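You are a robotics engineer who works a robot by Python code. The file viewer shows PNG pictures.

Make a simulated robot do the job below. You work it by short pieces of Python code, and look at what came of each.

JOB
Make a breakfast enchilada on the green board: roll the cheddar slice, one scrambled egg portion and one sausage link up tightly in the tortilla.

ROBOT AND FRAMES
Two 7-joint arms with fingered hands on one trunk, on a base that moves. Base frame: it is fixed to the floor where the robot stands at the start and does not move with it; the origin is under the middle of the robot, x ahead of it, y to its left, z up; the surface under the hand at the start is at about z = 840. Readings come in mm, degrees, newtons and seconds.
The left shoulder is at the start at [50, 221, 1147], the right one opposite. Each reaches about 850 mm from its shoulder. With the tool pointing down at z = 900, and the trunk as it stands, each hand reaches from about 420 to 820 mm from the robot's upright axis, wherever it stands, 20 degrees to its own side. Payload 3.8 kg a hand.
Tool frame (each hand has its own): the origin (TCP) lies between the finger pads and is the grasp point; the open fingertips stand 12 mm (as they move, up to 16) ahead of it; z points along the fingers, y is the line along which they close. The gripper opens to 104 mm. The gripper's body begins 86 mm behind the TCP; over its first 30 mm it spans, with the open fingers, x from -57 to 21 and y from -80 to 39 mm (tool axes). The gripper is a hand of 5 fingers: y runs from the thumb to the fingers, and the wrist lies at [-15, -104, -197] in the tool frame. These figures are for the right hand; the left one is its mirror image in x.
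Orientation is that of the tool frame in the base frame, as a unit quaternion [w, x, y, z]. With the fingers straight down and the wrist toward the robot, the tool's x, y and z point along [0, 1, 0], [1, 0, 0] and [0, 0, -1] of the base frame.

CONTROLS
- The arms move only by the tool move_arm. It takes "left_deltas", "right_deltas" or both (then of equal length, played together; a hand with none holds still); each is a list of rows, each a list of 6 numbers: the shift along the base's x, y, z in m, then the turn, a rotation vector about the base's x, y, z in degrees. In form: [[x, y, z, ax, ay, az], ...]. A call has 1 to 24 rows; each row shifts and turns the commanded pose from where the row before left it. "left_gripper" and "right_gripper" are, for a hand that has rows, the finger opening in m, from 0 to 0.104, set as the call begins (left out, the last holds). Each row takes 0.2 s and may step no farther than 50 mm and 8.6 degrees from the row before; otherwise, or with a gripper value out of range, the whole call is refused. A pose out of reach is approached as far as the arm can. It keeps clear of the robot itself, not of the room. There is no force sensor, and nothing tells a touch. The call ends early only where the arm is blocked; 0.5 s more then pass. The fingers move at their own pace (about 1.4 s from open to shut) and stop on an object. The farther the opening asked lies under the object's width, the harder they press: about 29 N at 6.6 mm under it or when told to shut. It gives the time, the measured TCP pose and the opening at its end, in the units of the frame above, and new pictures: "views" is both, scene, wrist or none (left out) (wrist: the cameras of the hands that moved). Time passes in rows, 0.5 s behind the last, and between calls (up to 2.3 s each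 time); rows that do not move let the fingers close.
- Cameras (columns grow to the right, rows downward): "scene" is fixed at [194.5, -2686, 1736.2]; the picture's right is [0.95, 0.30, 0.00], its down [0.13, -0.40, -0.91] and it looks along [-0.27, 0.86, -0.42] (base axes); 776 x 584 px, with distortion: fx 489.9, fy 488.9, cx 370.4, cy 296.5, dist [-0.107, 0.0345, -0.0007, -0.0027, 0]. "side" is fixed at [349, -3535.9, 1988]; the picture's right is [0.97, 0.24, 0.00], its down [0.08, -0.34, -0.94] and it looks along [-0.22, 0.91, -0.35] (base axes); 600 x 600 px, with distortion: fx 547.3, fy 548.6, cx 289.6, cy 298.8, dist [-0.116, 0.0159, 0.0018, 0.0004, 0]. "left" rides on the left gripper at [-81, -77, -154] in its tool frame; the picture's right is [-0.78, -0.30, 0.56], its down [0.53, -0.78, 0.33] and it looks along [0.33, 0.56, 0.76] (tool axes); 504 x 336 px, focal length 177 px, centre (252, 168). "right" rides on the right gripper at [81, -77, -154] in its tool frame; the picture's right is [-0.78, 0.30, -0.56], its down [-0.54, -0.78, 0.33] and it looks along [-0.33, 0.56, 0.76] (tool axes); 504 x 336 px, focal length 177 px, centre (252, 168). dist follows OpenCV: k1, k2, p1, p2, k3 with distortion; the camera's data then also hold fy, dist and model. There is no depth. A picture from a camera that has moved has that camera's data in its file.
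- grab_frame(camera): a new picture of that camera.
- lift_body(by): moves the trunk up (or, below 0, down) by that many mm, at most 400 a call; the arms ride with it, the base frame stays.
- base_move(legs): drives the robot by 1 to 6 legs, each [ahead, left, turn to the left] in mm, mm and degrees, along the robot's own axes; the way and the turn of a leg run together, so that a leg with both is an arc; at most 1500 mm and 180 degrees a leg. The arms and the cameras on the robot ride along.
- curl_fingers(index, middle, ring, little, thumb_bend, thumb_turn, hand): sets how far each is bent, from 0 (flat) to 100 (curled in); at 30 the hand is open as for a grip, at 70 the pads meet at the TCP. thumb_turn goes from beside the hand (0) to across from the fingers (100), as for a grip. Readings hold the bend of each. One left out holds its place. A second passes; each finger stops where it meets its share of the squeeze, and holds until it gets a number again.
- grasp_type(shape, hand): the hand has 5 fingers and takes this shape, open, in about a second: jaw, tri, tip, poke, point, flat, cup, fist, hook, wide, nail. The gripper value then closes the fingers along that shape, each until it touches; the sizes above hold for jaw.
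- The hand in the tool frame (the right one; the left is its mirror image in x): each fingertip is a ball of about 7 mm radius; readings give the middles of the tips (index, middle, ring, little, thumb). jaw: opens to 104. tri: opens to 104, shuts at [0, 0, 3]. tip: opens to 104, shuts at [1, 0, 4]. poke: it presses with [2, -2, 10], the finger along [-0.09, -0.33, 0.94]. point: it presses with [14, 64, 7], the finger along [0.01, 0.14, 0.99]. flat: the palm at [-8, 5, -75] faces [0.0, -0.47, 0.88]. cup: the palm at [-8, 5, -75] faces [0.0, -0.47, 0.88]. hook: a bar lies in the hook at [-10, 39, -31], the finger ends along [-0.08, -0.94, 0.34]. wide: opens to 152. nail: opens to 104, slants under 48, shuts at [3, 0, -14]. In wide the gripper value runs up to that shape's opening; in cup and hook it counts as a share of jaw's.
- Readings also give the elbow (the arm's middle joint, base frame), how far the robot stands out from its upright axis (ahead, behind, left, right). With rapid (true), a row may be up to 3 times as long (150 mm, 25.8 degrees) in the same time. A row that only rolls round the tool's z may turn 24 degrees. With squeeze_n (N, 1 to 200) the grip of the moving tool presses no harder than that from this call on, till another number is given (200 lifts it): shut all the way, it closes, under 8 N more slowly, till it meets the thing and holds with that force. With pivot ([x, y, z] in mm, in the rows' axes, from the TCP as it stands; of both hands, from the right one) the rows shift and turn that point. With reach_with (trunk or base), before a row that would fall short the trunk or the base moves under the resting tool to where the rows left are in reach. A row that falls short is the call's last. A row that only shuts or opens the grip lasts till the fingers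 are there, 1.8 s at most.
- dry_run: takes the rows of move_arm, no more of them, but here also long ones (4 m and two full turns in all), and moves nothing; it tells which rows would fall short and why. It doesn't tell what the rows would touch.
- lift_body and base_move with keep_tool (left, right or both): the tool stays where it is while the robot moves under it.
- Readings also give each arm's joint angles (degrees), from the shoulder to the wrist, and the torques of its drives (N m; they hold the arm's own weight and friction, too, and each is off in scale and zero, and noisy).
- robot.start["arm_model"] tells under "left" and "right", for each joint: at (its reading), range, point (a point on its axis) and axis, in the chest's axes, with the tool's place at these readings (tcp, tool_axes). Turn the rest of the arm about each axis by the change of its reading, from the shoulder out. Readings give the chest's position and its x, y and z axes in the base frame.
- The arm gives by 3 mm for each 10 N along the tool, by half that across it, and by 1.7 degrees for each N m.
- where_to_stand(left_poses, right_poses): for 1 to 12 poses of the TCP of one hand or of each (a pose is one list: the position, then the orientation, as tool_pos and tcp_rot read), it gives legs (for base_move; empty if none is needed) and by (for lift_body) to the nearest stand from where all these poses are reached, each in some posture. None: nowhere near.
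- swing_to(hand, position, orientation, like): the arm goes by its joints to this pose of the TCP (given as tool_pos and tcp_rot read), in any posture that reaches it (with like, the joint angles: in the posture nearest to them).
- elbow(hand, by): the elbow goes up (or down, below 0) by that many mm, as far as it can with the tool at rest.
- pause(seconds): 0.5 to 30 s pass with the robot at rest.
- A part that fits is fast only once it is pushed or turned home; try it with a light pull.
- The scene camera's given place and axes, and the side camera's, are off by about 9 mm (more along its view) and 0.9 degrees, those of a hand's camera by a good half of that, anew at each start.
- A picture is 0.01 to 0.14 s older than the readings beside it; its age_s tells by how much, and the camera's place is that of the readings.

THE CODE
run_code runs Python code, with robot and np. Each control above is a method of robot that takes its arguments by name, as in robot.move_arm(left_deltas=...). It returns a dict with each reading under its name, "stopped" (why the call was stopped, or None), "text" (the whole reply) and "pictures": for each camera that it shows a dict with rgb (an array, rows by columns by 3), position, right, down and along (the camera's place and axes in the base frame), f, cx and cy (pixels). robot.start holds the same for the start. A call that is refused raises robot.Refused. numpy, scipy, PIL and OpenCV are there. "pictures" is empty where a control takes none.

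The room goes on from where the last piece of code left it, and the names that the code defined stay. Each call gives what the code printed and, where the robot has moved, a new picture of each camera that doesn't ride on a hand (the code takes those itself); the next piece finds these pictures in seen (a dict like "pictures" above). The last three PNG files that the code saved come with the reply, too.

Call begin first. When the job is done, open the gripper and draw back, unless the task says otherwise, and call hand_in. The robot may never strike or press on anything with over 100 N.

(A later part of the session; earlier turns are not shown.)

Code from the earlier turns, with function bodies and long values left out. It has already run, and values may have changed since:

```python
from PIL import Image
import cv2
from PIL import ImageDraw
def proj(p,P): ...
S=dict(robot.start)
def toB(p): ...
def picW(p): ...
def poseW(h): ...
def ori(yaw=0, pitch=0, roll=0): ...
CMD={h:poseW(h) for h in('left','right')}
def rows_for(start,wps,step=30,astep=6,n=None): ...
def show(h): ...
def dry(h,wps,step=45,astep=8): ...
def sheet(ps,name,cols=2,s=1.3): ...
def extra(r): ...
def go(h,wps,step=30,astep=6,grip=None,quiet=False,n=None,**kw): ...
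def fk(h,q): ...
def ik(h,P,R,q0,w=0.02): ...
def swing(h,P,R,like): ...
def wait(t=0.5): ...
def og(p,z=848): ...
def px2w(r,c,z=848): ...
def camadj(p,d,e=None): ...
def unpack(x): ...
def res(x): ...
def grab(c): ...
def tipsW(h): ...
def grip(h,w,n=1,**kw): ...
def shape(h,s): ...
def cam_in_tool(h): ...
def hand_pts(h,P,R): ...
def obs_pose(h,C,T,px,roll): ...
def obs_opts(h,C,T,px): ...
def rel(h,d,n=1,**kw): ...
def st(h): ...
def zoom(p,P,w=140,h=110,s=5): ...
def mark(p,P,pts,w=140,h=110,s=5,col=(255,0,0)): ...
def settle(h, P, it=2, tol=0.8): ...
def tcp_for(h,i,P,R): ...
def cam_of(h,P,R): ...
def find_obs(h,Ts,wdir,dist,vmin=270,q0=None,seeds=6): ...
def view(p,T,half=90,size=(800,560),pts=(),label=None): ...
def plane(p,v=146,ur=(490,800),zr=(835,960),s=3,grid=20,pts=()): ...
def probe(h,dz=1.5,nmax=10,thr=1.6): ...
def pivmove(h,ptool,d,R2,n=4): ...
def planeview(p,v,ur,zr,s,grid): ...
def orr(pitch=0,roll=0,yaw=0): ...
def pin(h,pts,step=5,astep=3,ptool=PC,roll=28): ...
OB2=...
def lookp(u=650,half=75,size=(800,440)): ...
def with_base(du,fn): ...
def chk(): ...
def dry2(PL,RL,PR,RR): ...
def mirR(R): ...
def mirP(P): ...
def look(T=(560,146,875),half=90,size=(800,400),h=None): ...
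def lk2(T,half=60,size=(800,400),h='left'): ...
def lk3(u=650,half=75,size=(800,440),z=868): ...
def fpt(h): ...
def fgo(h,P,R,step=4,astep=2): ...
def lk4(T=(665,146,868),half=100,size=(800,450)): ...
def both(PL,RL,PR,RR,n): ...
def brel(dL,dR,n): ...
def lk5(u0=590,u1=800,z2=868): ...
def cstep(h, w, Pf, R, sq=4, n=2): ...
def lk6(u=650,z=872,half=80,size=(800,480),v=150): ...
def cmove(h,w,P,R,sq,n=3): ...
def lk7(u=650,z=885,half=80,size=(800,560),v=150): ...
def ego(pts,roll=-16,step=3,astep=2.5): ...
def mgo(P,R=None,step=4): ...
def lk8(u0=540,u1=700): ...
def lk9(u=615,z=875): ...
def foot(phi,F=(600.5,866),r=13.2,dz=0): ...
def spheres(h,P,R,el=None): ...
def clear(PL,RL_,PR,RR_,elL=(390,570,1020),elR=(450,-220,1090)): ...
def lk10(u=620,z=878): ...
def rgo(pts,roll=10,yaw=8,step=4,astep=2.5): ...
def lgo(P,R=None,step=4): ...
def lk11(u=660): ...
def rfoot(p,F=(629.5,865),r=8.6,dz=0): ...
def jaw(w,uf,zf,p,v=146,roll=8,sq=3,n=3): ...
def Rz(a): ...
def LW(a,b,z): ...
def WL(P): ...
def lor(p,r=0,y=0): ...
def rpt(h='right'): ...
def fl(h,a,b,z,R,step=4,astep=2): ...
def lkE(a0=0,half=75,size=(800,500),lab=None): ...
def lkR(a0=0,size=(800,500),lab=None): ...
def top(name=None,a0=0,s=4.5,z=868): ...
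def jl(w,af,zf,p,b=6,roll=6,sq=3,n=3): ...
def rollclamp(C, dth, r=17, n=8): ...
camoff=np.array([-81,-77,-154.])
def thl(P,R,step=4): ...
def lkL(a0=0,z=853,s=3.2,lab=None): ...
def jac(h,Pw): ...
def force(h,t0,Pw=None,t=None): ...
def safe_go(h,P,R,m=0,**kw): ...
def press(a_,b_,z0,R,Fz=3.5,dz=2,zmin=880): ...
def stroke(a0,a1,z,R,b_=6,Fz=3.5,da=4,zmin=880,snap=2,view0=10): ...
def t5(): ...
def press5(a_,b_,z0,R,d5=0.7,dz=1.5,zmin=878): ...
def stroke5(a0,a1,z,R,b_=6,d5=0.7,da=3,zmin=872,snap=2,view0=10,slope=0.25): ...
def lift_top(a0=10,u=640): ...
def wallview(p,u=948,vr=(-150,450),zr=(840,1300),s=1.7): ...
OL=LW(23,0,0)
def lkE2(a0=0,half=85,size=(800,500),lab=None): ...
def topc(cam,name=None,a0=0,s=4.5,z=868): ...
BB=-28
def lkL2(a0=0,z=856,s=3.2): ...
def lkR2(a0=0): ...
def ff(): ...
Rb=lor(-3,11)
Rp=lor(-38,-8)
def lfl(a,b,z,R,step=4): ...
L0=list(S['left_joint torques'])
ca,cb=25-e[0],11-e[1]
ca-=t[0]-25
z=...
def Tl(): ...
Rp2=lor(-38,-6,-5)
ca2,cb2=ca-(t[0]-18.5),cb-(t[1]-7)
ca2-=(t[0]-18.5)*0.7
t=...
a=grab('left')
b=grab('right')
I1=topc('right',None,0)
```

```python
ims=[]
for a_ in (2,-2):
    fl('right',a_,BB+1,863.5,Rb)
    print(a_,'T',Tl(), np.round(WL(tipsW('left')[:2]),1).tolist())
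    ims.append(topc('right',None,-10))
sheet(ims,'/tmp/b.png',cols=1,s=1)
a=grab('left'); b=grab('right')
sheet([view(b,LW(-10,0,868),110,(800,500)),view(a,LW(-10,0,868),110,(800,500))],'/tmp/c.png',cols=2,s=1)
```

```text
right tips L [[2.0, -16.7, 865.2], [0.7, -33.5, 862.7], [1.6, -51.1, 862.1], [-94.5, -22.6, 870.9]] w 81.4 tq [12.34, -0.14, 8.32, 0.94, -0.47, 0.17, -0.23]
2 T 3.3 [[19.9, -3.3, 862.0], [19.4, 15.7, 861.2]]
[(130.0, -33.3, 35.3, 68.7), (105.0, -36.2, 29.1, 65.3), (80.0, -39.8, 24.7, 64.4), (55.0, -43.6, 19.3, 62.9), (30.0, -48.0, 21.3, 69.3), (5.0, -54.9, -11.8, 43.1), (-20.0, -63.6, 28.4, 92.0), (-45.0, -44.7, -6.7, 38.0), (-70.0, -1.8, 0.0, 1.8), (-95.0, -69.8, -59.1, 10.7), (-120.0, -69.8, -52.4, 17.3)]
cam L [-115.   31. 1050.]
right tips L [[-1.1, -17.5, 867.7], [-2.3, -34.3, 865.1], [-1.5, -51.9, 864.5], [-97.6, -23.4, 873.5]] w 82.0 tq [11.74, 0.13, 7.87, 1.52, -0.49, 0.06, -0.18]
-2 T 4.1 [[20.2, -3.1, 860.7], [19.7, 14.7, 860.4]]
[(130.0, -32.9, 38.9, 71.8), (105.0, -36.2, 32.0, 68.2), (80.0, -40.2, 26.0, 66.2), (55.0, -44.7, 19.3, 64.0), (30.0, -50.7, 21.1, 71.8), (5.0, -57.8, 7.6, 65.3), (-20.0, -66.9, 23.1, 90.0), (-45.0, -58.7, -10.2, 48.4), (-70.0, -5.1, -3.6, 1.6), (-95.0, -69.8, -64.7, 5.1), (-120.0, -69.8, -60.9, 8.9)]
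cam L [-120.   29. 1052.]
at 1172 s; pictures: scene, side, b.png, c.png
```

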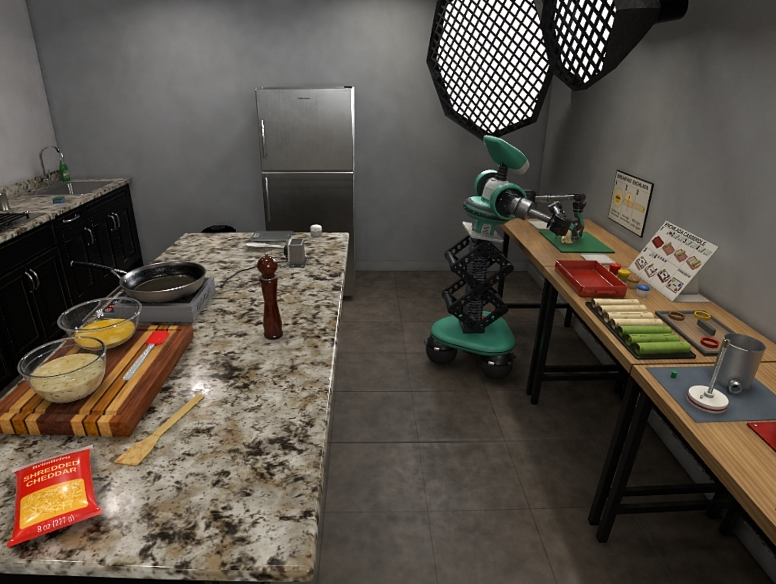

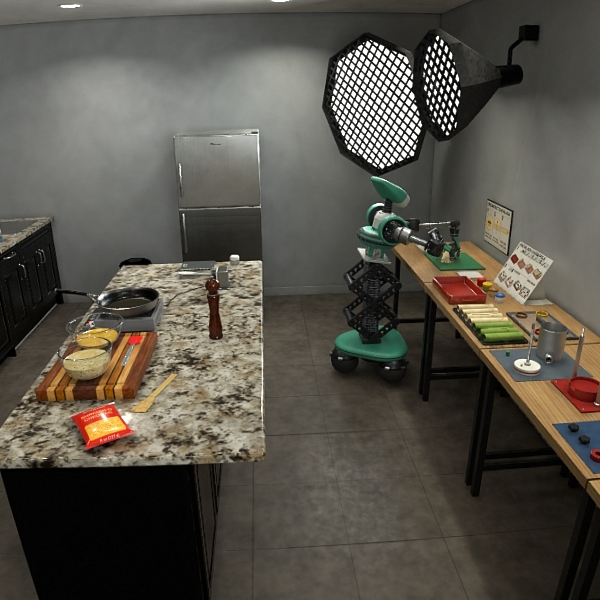

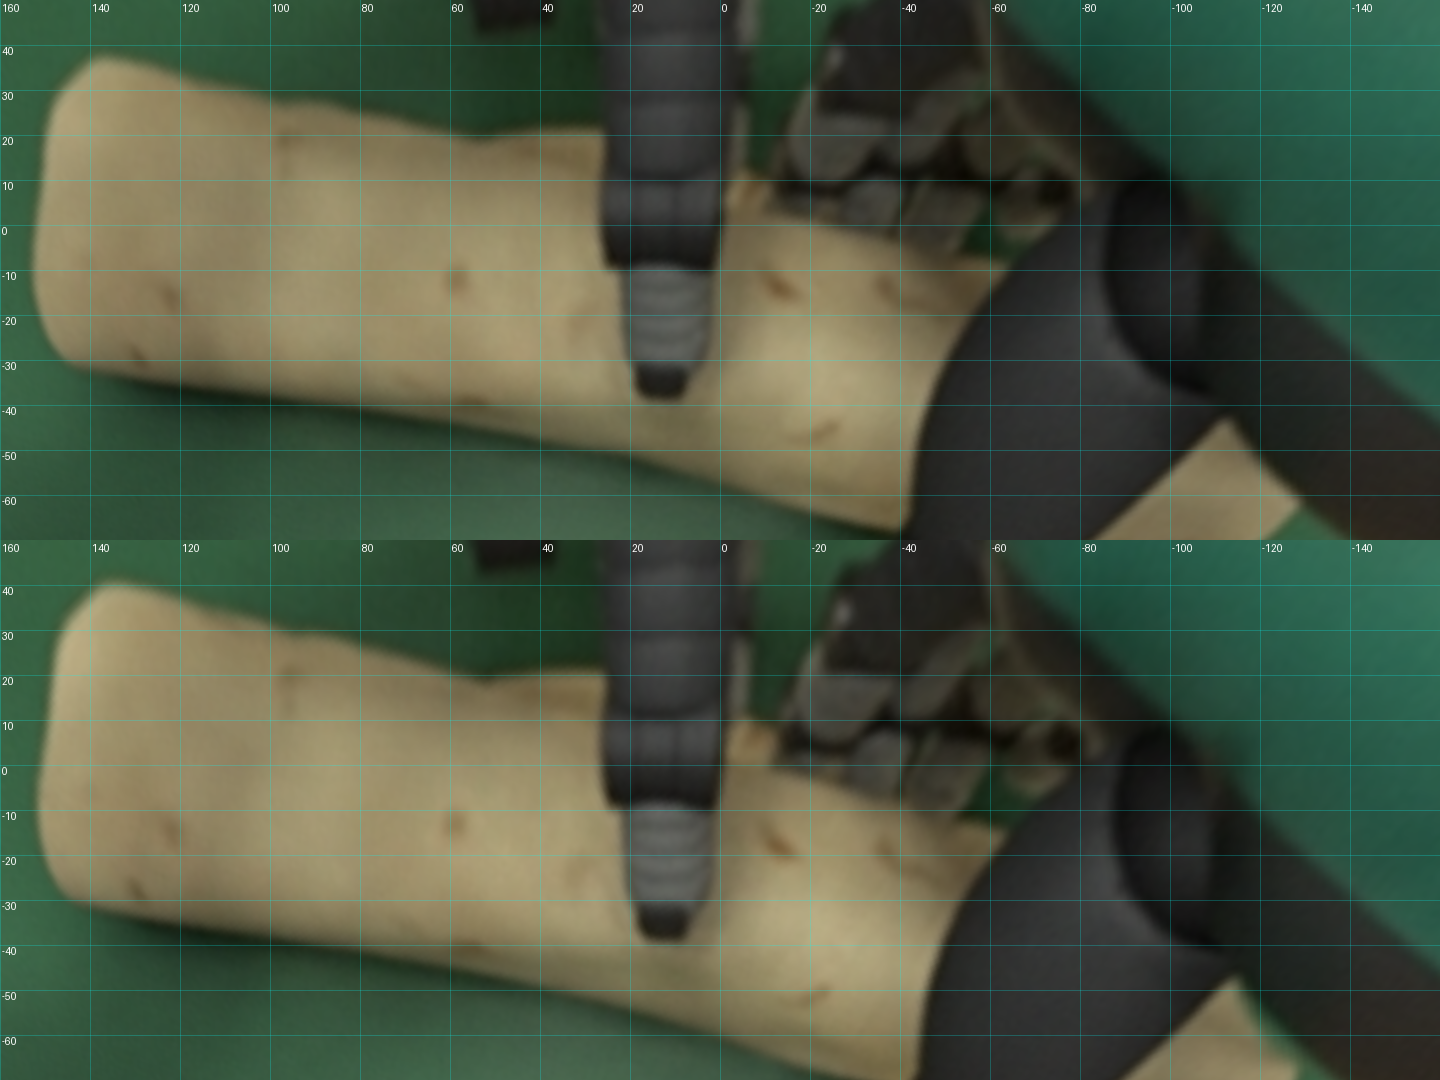

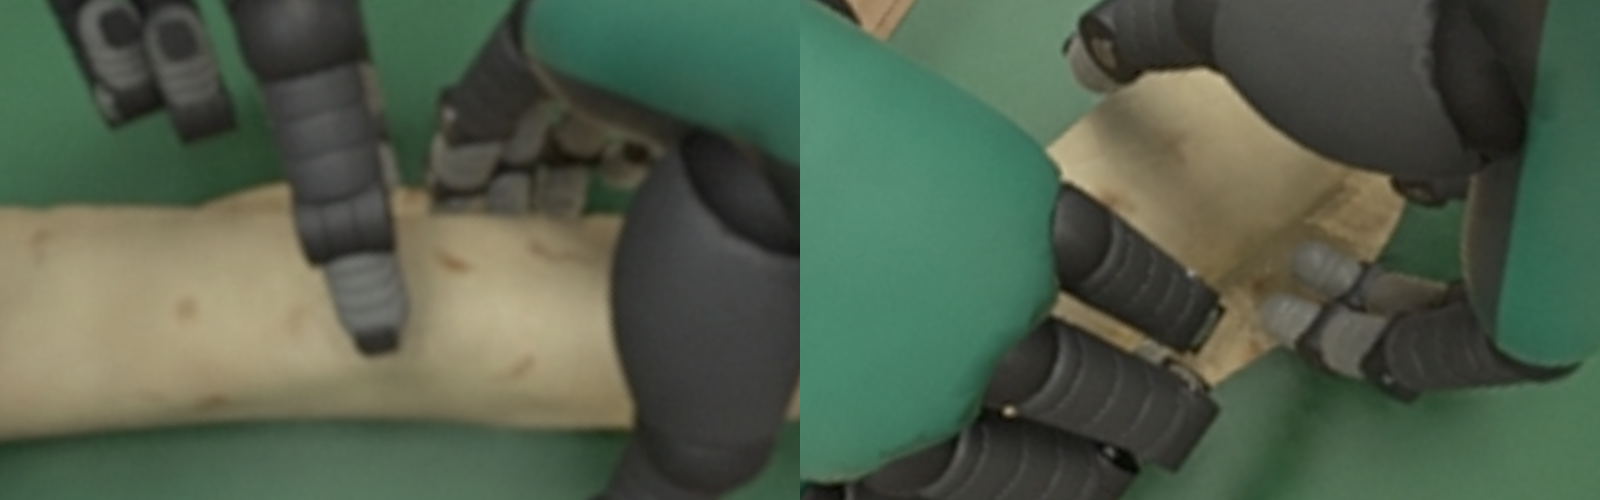

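```python
P,R=CMD['left']
safe_go('left',P+np.array([2,2,9]),R,step=4)
fl('right',2,BB+1,864.5,Rb)
P,R=CMD['left']
safe_go('left',P+np.array([18,25,45]),R,step=15)
safe_go('left',(710,270,955),orr(-42,-25),step=25)
fl('right',8,BB+1,866,Rb)
fl('right',12,BB+1,915,Rb,step=10)
safe_go('right',(640,55,965),orr(-30,8),step=25)
I=topc('right','/tmp/b.png',-15)
a=grab('left'); b=grab('right')
sheet([view(b,LW(-20,0,868),170,(800,500)),view(a,LW(-20,0,868),170,(800,500))],'/tmp/c.png',cols=2,s=1)
```

```text
right tips L [[2.0, -15.8, 868.1], [3.6, -32.4, 864.5], [4.5, -49.9, 863.9], [-91.7, -21.8, 873.1]] w 82.0 tq [13.15, 0.27, 8.69, 0.77, -0.88, 0.13, -0.16]
right tips L [[6.9, -16.4, 869.3], [6.8, -33.7, 865.9], [7.6, -51.3, 865.3], [-88.5, -23.1, 874.5]] w 82.6 tq [13.45, -0.4, 8.81, 0.48, -0.81, 0.16, -0.2]
right tips L [[12.3, -17.8, 917.0], [12.1, -35.1, 913.6], [13.0, -52.6, 913.0], [-83.2, -24.5, 922.2]] w 82.6 tq [13.91, 0.11, 9.08, -0.22, -0.77, 0.14, -0.19]
[(130.0, -9.2, 45.0, 54.2), (105.0, -17.4, 45.0, 62.4), (80.0, -26.1, 44.1, 70.2), (55.0, -35.7, 38.1, 73.8), (30.0, -44.1, 38.1, 82.2), (5.0, -53.9, 30.3, 84.2), (-20.0, -66.6, 17.2, 83.8), (-45.0, -74.8, -0.3, 74.4), (-70.0, -74.8, -23.2, 51.6), (-95.0, -74.8, -35.0, 39.8)]
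cam L [  27.  -32. 1153.]
at 1181 s; pictures: scene, side, b.png, c.png
```

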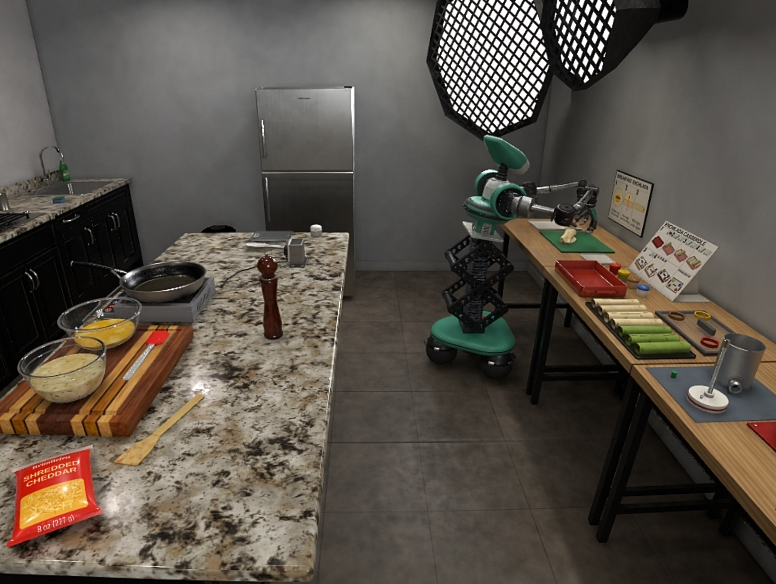

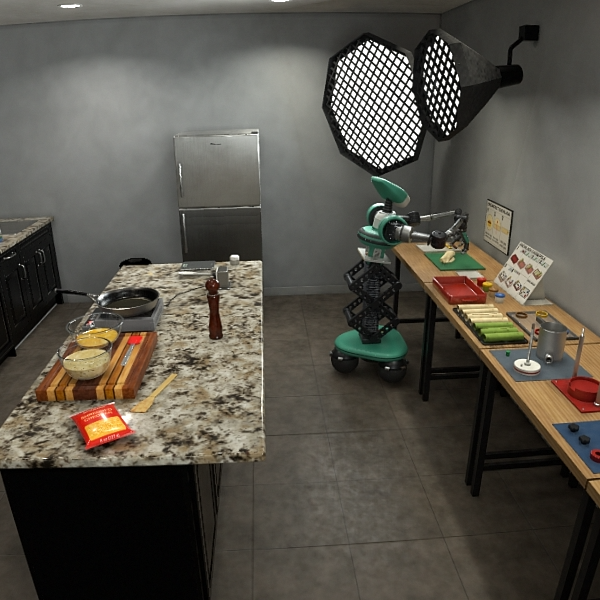

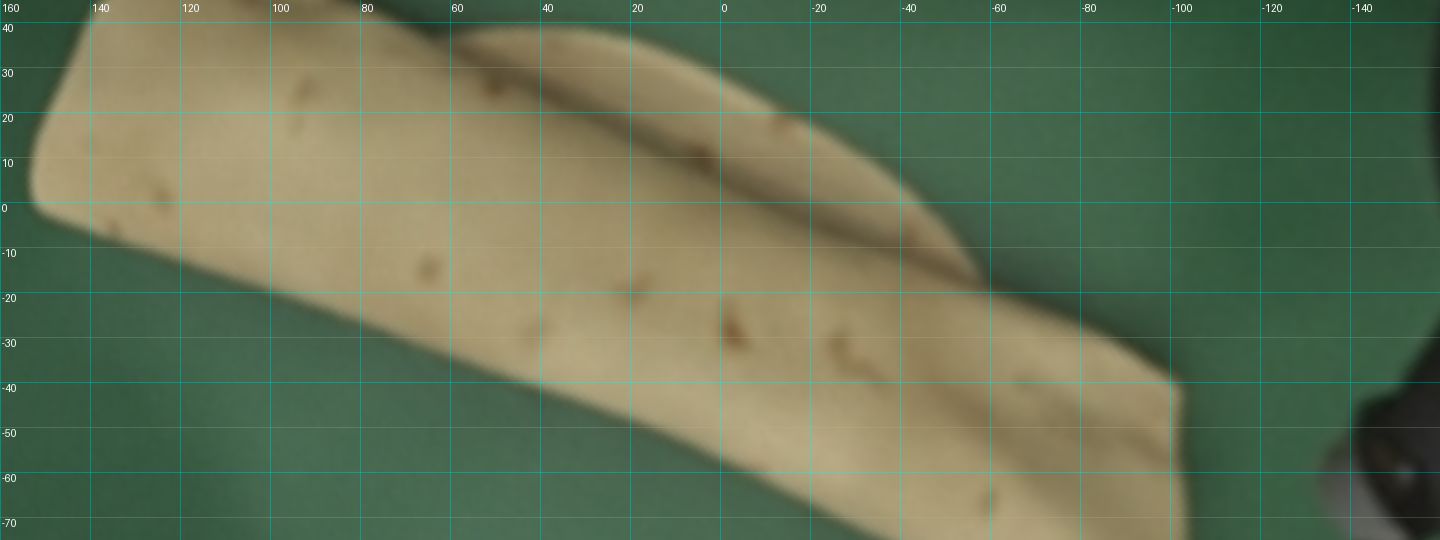

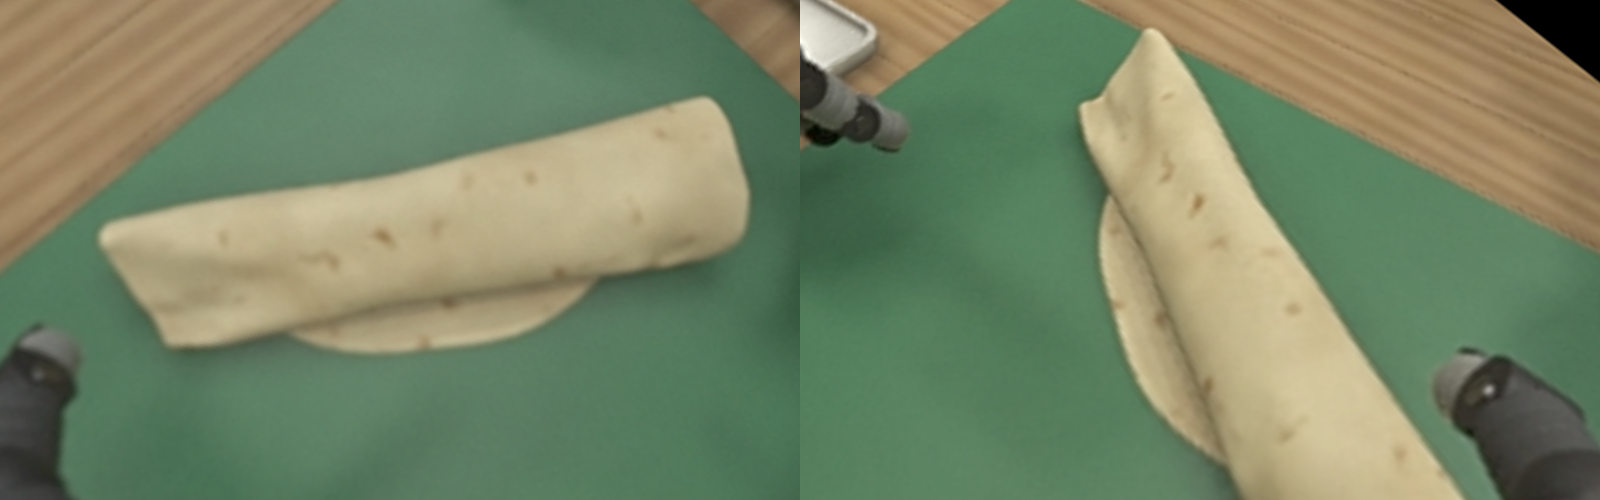

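```python
def topW(cam,name,z=868,s=3.2,u=(800,470),v=(380,-80)):
    b=grab(cam)
    A=np.arange(u[0],u[1],-1/s);B=np.arange(v[0],v[1],-1/s)
    X,Y=np.meshgrid(A,B,indexing='ij'); P=np.stack([X,Y,np.full_like(X,z)],-1)
    uv=proj(b,P).astype(np.float32)
    im=cv2.remap(np.asarray(b['rgb']).astype(np.uint8),uv[...,0],uv[...,1],cv2.INTER_CUBIC)
    I=Image.fromarray(im); D=ImageDraw.Draw(I,'RGBA')
    for x in range(480,u[0],20):
        D.line([(0,(u[0]-x)*s),(I.width,(u[0]-x)*s)],fill=(0,255,255,50)); D.text((2,(u[0]-x)*s),str(x),fill=(255,255,255,255))
    for y in range(-60,v[0],20):
        D.line([((v[0]-y)*s,0),((v[0]-y)*s,I.height)],fill=(0,255,255,50)); D.text(((v[0]-y)*s+2,2),str(y),fill=(255,255,255,255))
    print('cam',np.round(b['position']))
    I.save(name); return I
topW('right','/tmp/a.png'); print(OL)
```

```text
cam [ 657.  118. 1153.]
[634.4089445  152.95543117   0.        ]
at 1181 s; pictures: a.png
```

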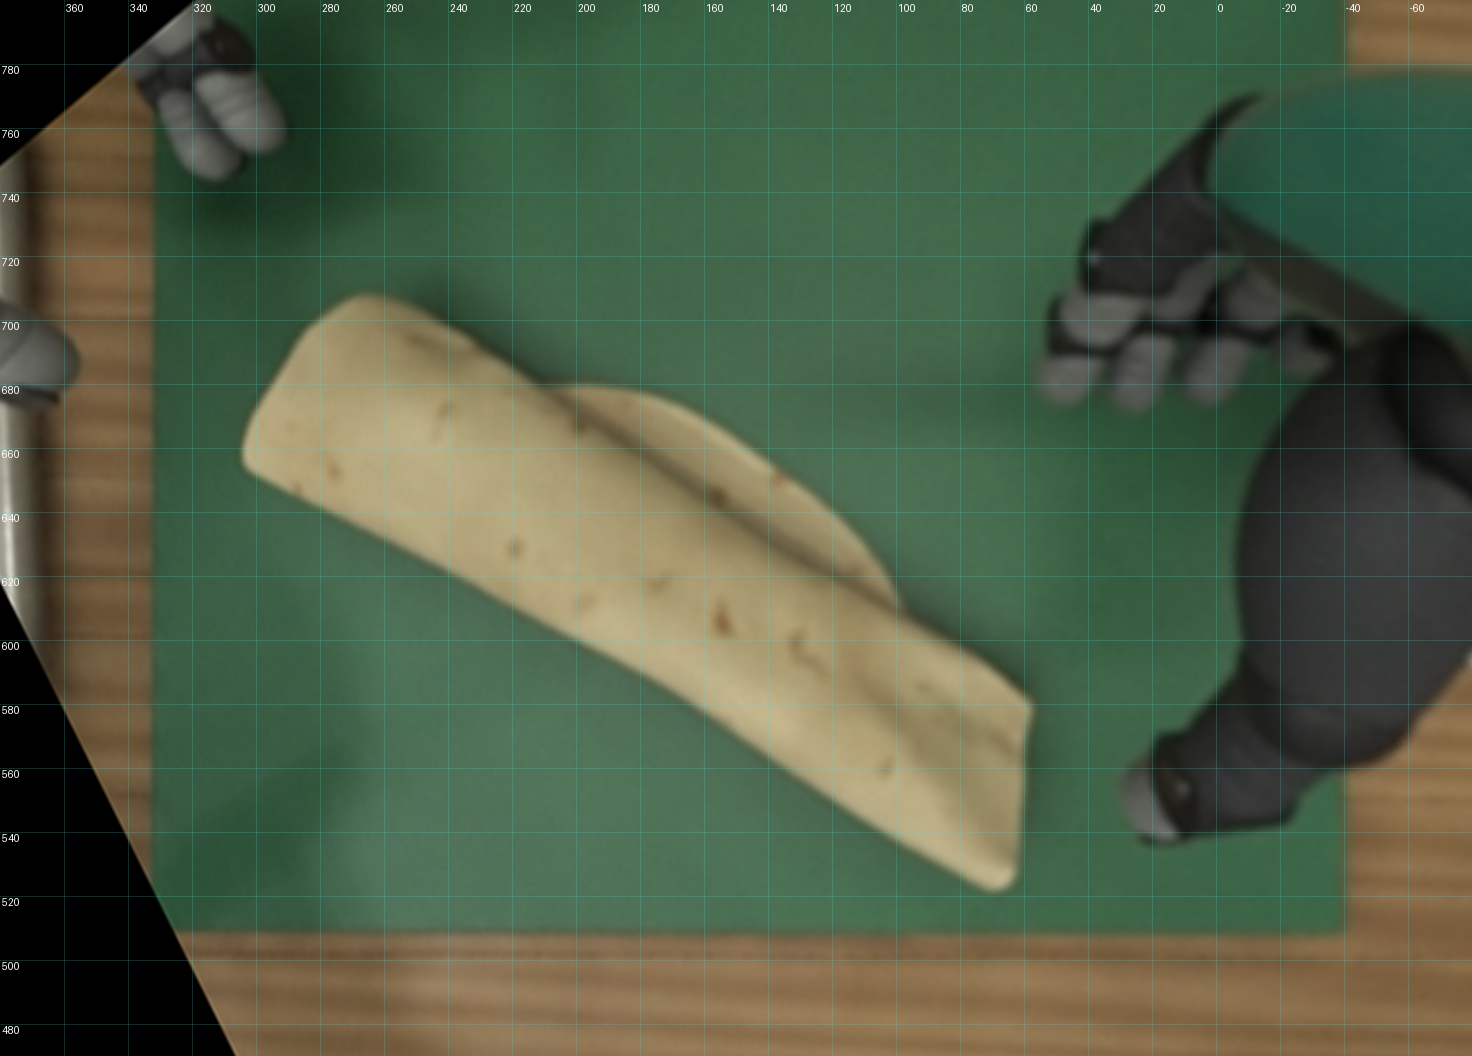

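```python
grip('right',100,n=3)
Rq=orr(8,6,-15)
t=np.array(S['right_fingertips'])[4]
safe_go('right',np.array([542,140,935.])-Rq.apply(t),Rq,step=25)
thl((542,140,890),Rq,step=10)
thl((542,140,868),Rq,step=5)
ims=[]
for k,(u_,v_) in enumerate([(556,135),(570,130),(584,126)]):
    thl((u_,v_,868),Rq,step=3)
    a=grab('left'); ims.append(view(a,(620,160,868),170,(800,500)))
b=grab('right'); ims.append(view(b,(620,160,868),170,(800,500)))
sheet(ims,'/tmp/c.png',cols=2,s=1)
topW('right','/tmp/a.png')
```

```text
[[652.8, 117.2, 905.5], [542.9, 141.1, 890.5]] [13.14, 0.48, 8.67, 0.38, -1.0, -0.2, -0.16]
[[651.9, 117.5, 884.1], [542.0, 141.4, 869.1]] [12.81, -0.14, 8.56, 0.17, -1.05, -0.18, -0.18]
[[667.7, 111.4, 883.9], [557.8, 135.2, 868.9]] [12.79, 0.55, 8.4, 0.17, -1.17, -0.11, -0.18]
[[679.8, 107.4, 883.8], [569.9, 131.1, 869.0]] [13.86, 0.44, 8.94, 0.0, -1.13, 0.0, -0.19]
[[695.3, 103.8, 883.1], [589.0, 128.3, 869.1]] [13.28, 0.59, 8.74, 0.04, -1.26, 0.06, -0.12]
cam [ 558.  199. 1038.]
at 1197 s; pictures: scene, side, c.png, a.png
```

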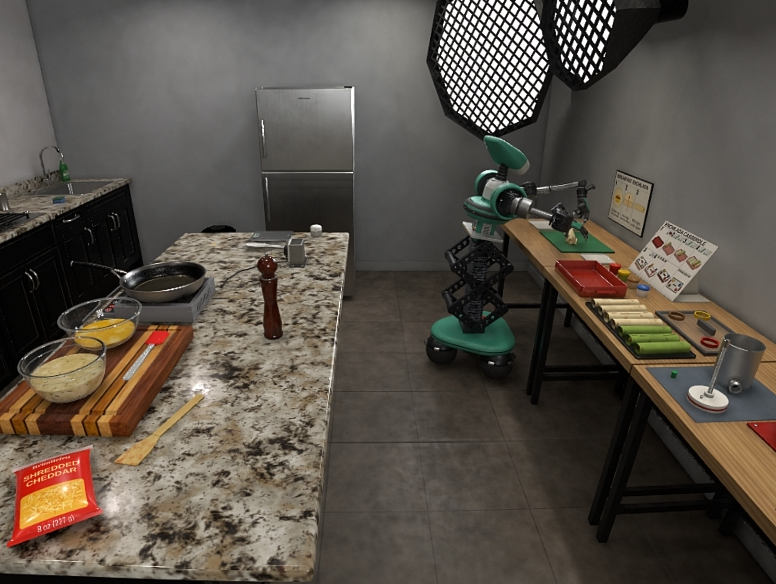

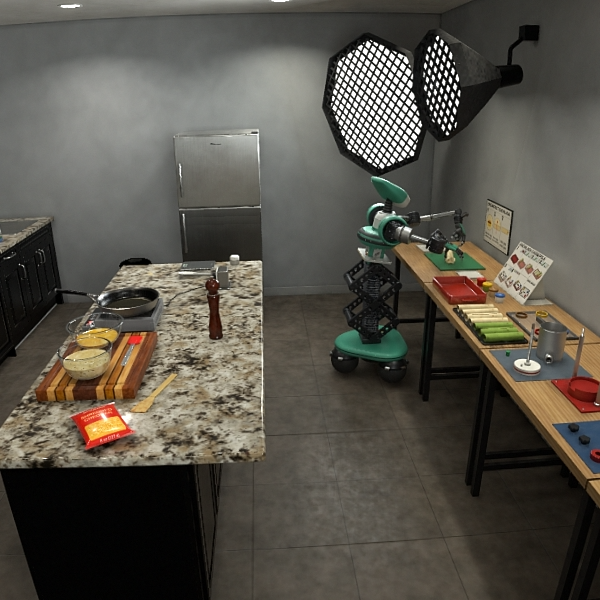

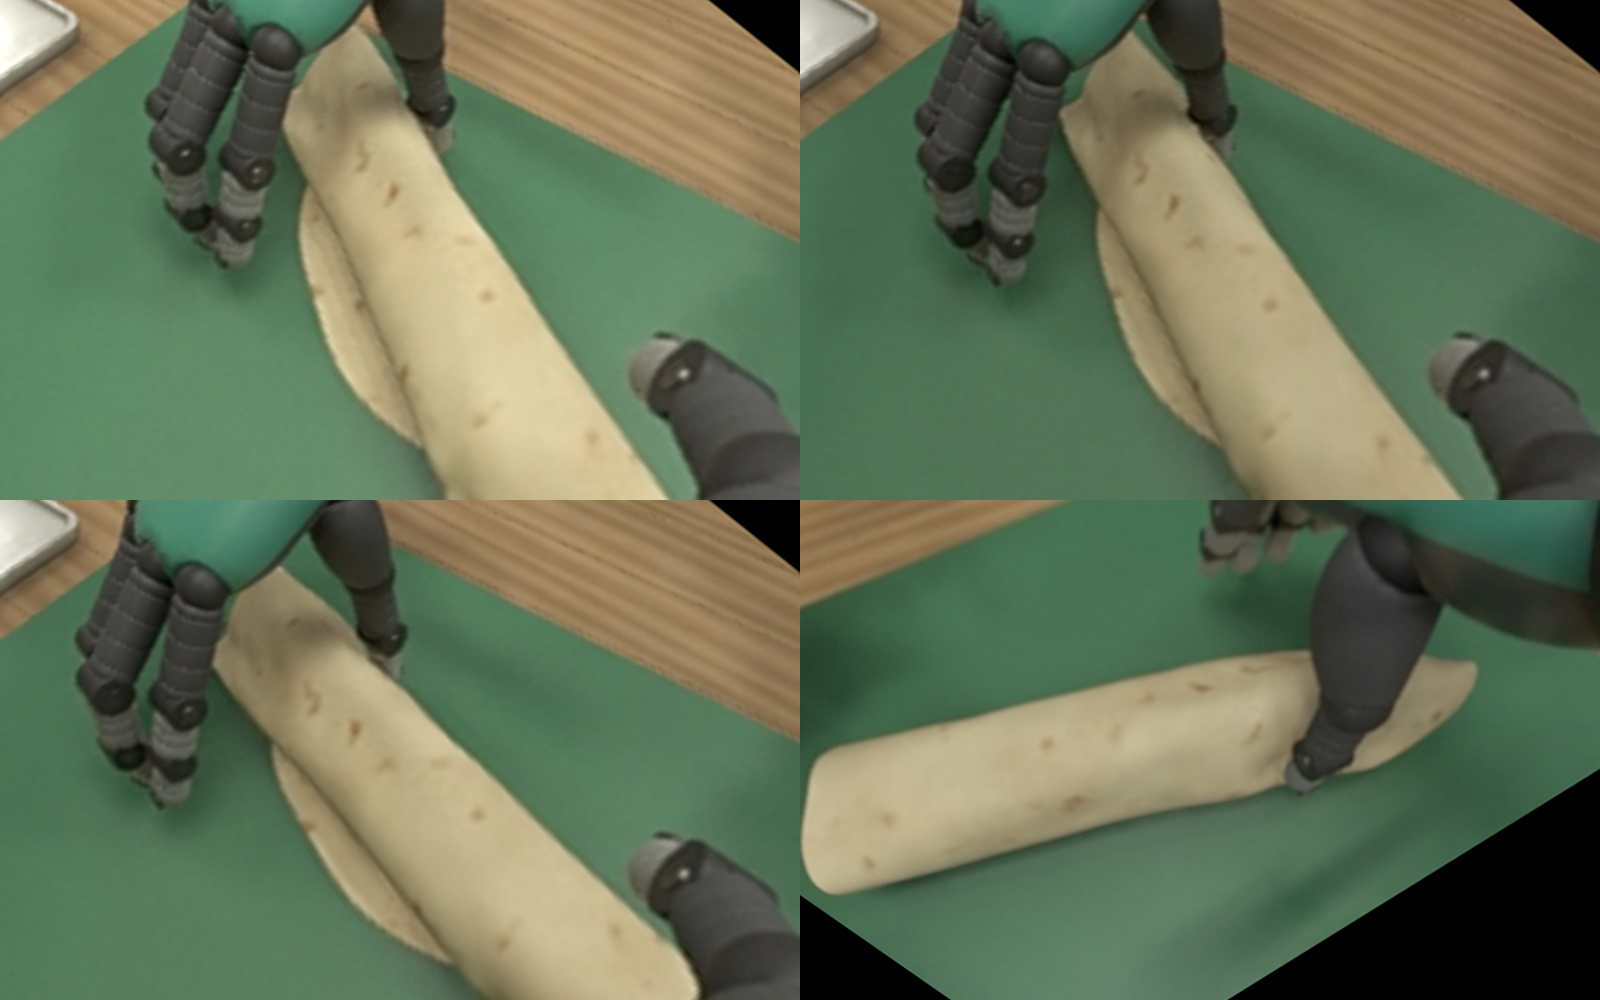

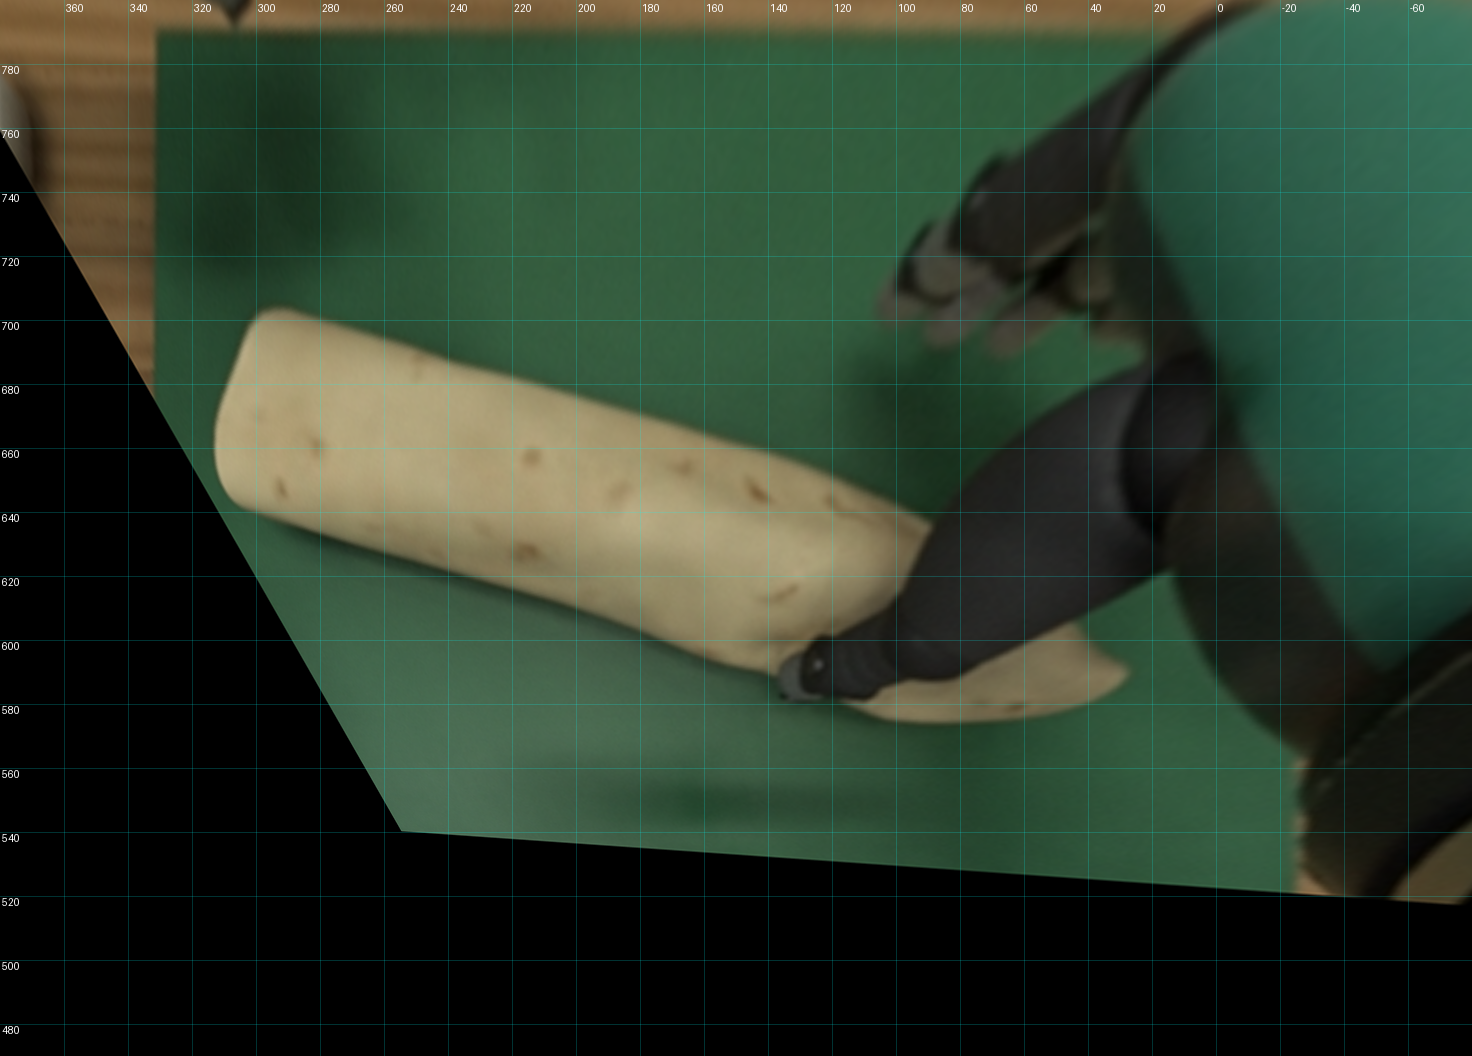

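```python
for (u_,v_) in [(597,125),(607,124)]:
    thl((u_,v_,868),Rq,step=3)
topW('right','/tmp/b.png')
thl((588,128,870),Rq,step=6)
thl((580,128,930),Rq,step=12)
safe_go('right',(648,65,965),orr(-30,8),step=25)
topW('right','/tmp/a.png')
a=grab('left'); b=grab('right')
sheet([view(b,(640,165,868),170,(800,500)),view(a,(640,165,868),170,(800,500))],'/tmp/c.png',cols=2,s=1)
```

```text
[[704.5, 102.0, 882.4], [598.3, 126.6, 868.2]] [13.61, 0.62, 8.81, 0.29, -1.21, 0.0, -0.11]
[[714.9, 99.9, 882.4], [608.6, 124.4, 868.2]] [13.85, 0.57, 9.0, 0.14, -1.21, 0.07, -0.17]
cam [ 577.  194. 1037.]
[[696.1, 104.2, 886.4], [585.8, 128.6, 871.0]] [13.55, -0.44, 8.66, 0.53, -1.15, -0.18, -0.13]
[[692.0, 102.7, 945.4], [581.6, 127.1, 930.0]] [14.35, -0.26, 9.16, -0.65, -0.98, -0.09, -0.22]
cam [ 668.  127. 1154.]
at 1208 s; pictures: scene, side, b.png, a.png, c.png
```

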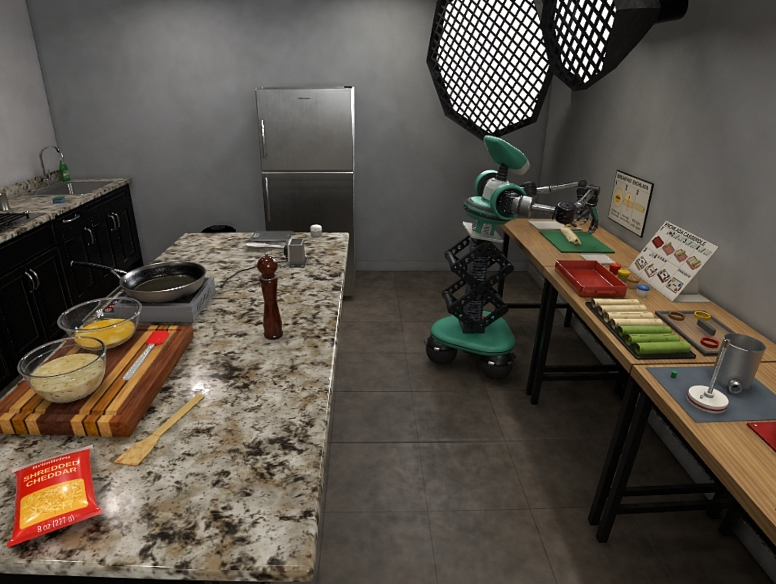

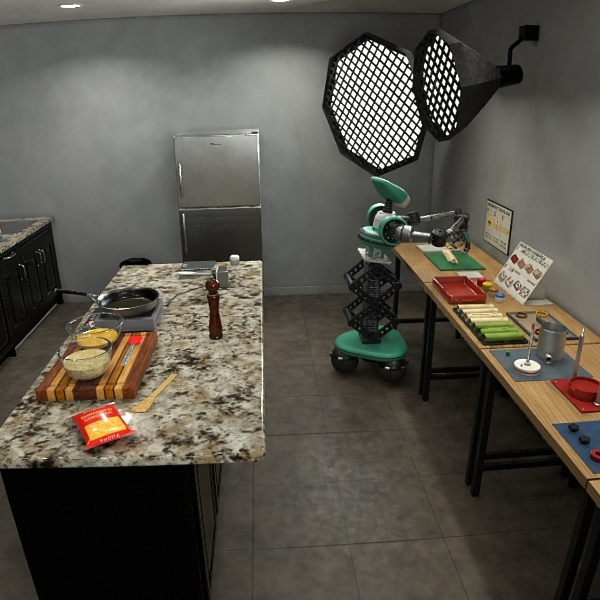

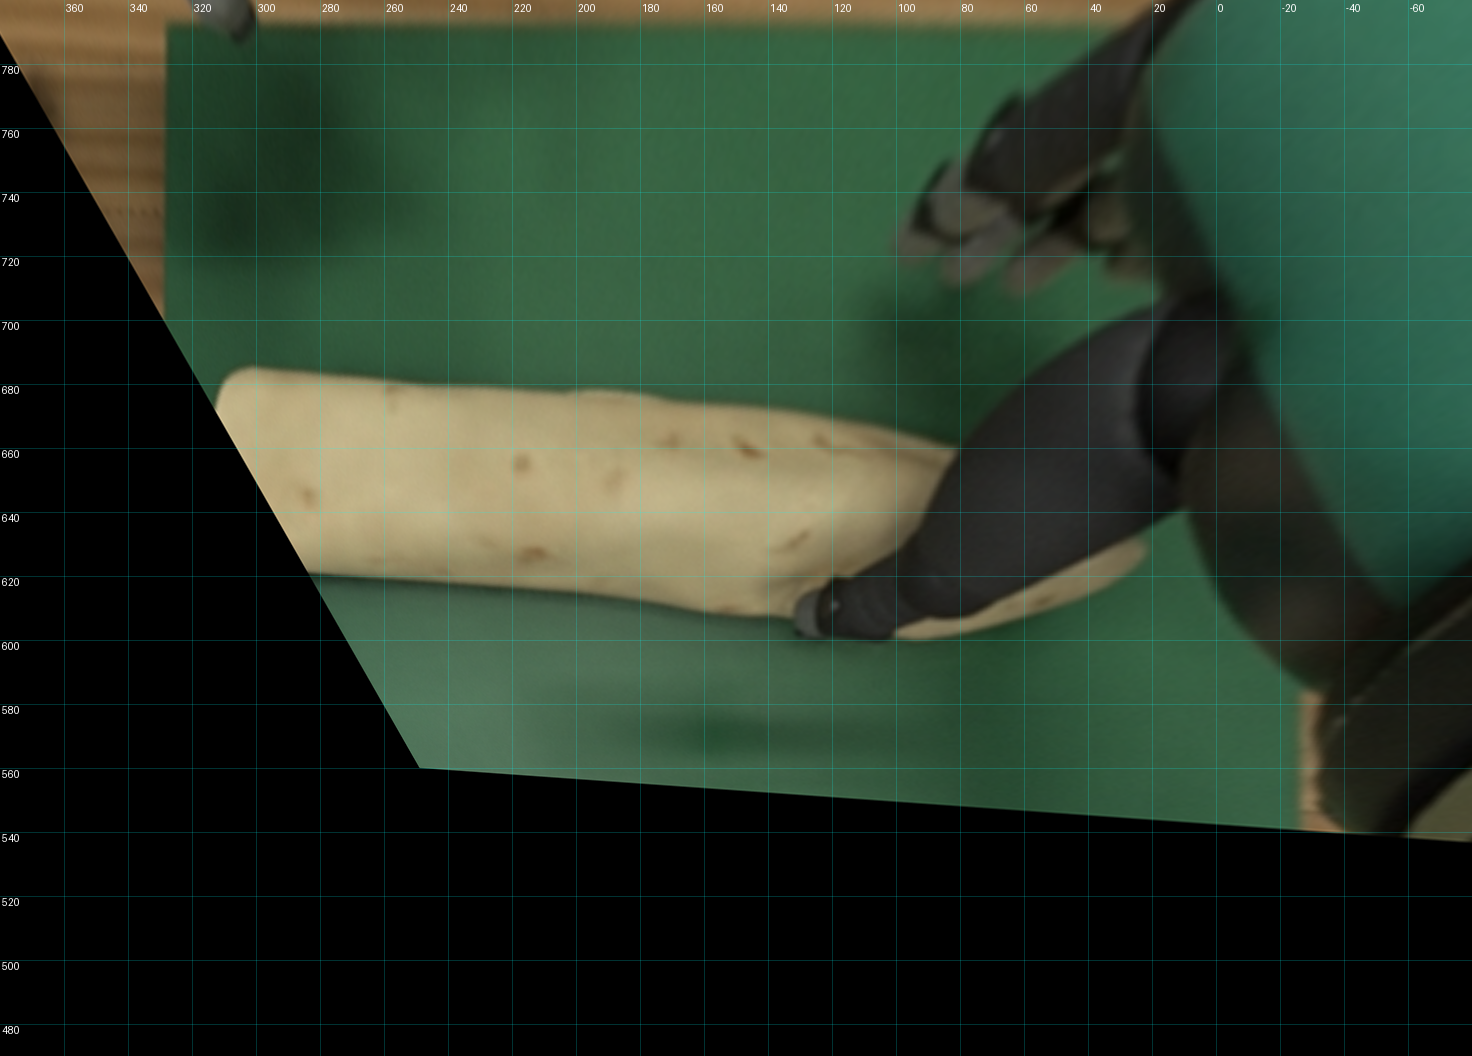

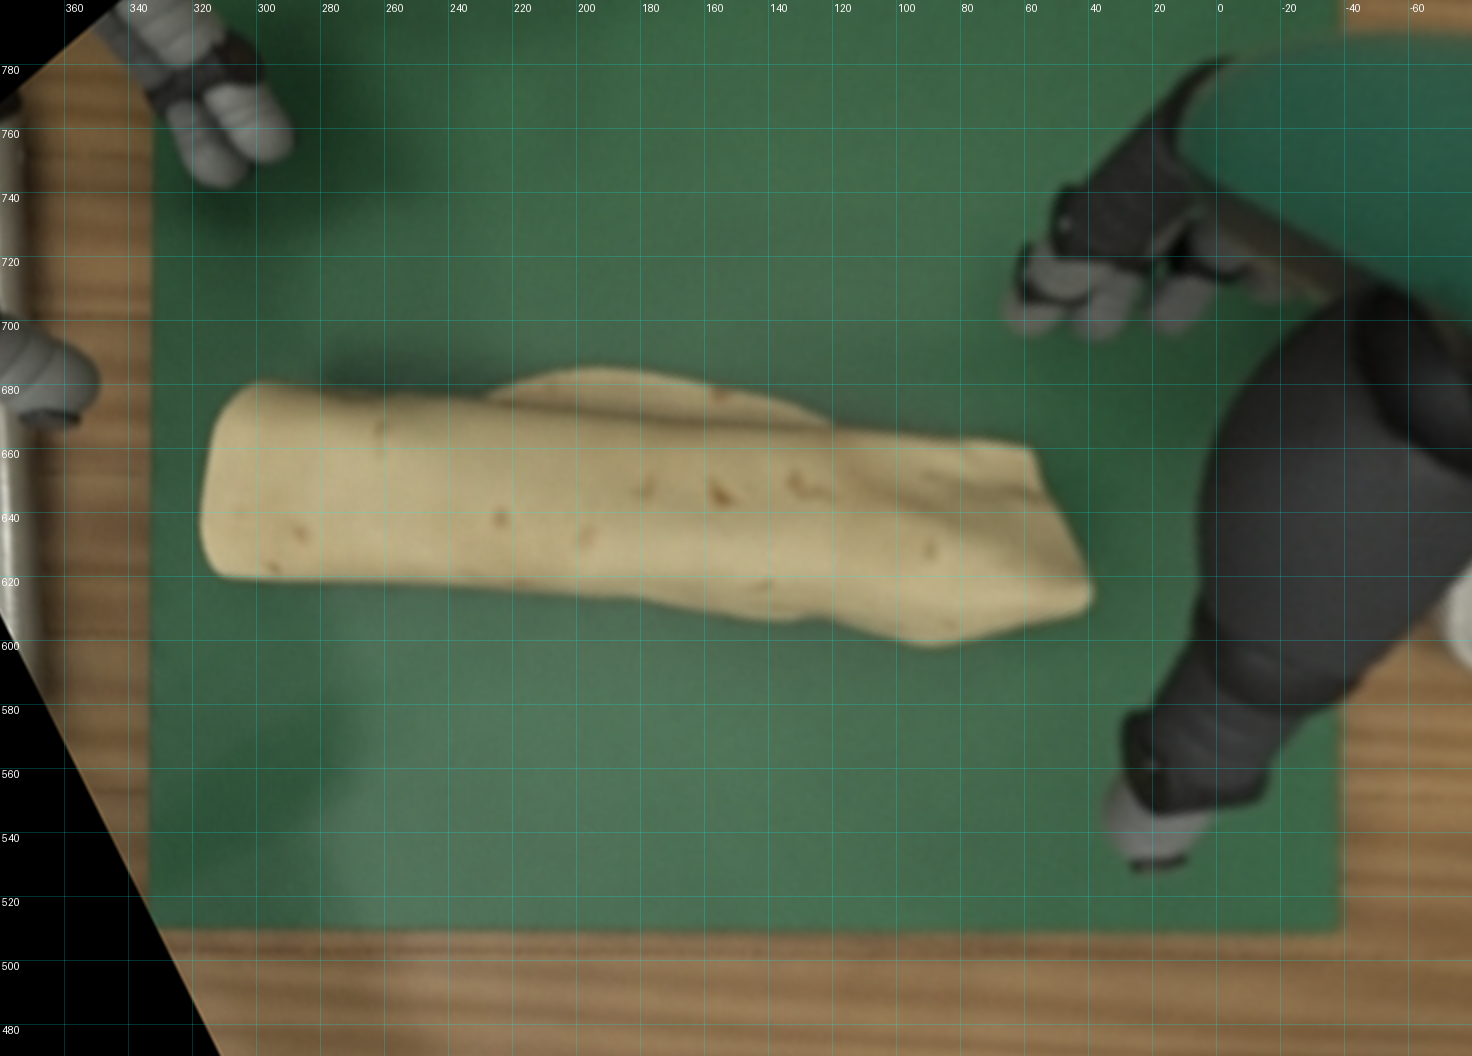

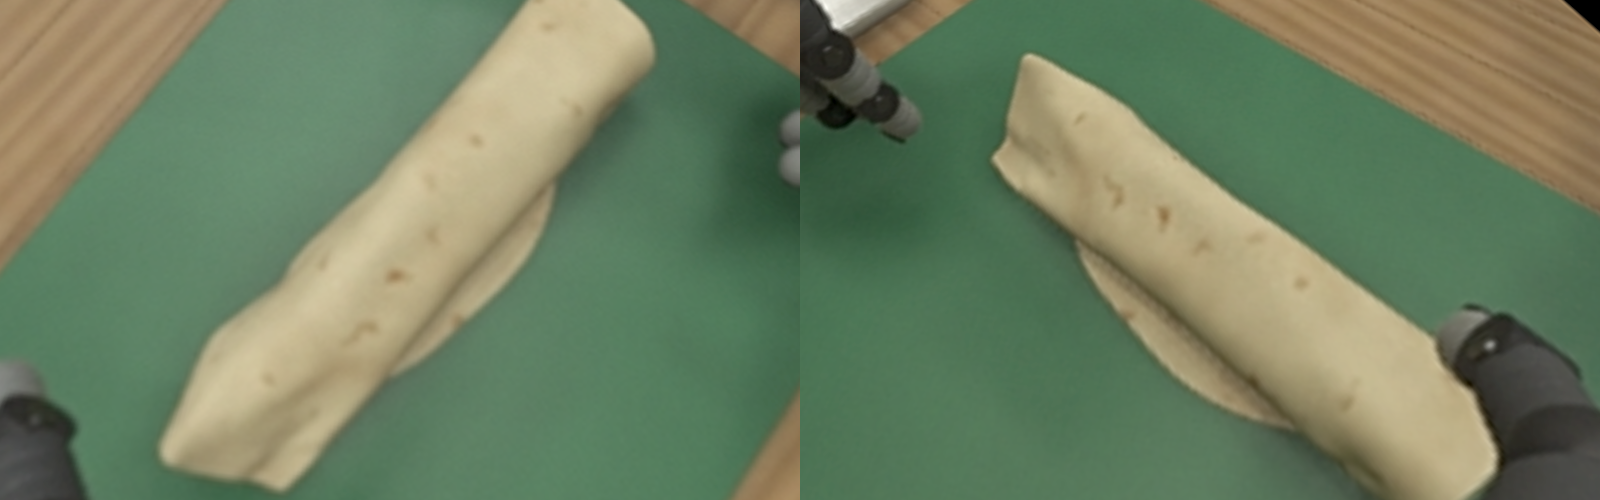

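```python
OL=np.array([642.,180.,0.]); PSI=-4.5
topc('right','/tmp/b.png',0)
ROB=Rz(PSI)*OB2[1]
Pob=LW(0,265,909)-ROB.apply(camoff)
print(np.round(Pob), OB2[0])
shape('left','fist')
print(dry('left',[(Pob+[0,0,60],ROB),(Pob,ROB)]))
```

```text
[(130.0, -30.7, 22.2, 52.9), (105.0, -31.6, 28.4, 60.0), (80.0, -30.0, 28.2, 58.2), (55.0, -29.1, 29.6, 58.7), (30.0, -29.1, 39.1, 68.2), (5.0, -28.2, 42.0, 70.2), (-20.0, -30.7, 39.3, 70.0), (-45.0, -31.6, 35.6, 67.1), (-70.0, -31.8, 29.3, 61.1), (-95.0, -35.8, 28.4, 64.2), (-120.0, -28.2, 26.0, 54.2)]
cam L [  30.  -50. 1154.]
[784. 298. 897.] [775.79316143 299.19542697 904.90874556]
every row is in reach
left fingertips at the last pose, as now bent (base frame): [[623.0, 549.0, 926.0], [636.0, 556.0, 930.0], [644.0, 567.0, 941.0], [653.0, 572.0, 946.0], [633.0, 506.0, 913.0]]
None
at 1209 s; pictures: scene, side, b.png
```

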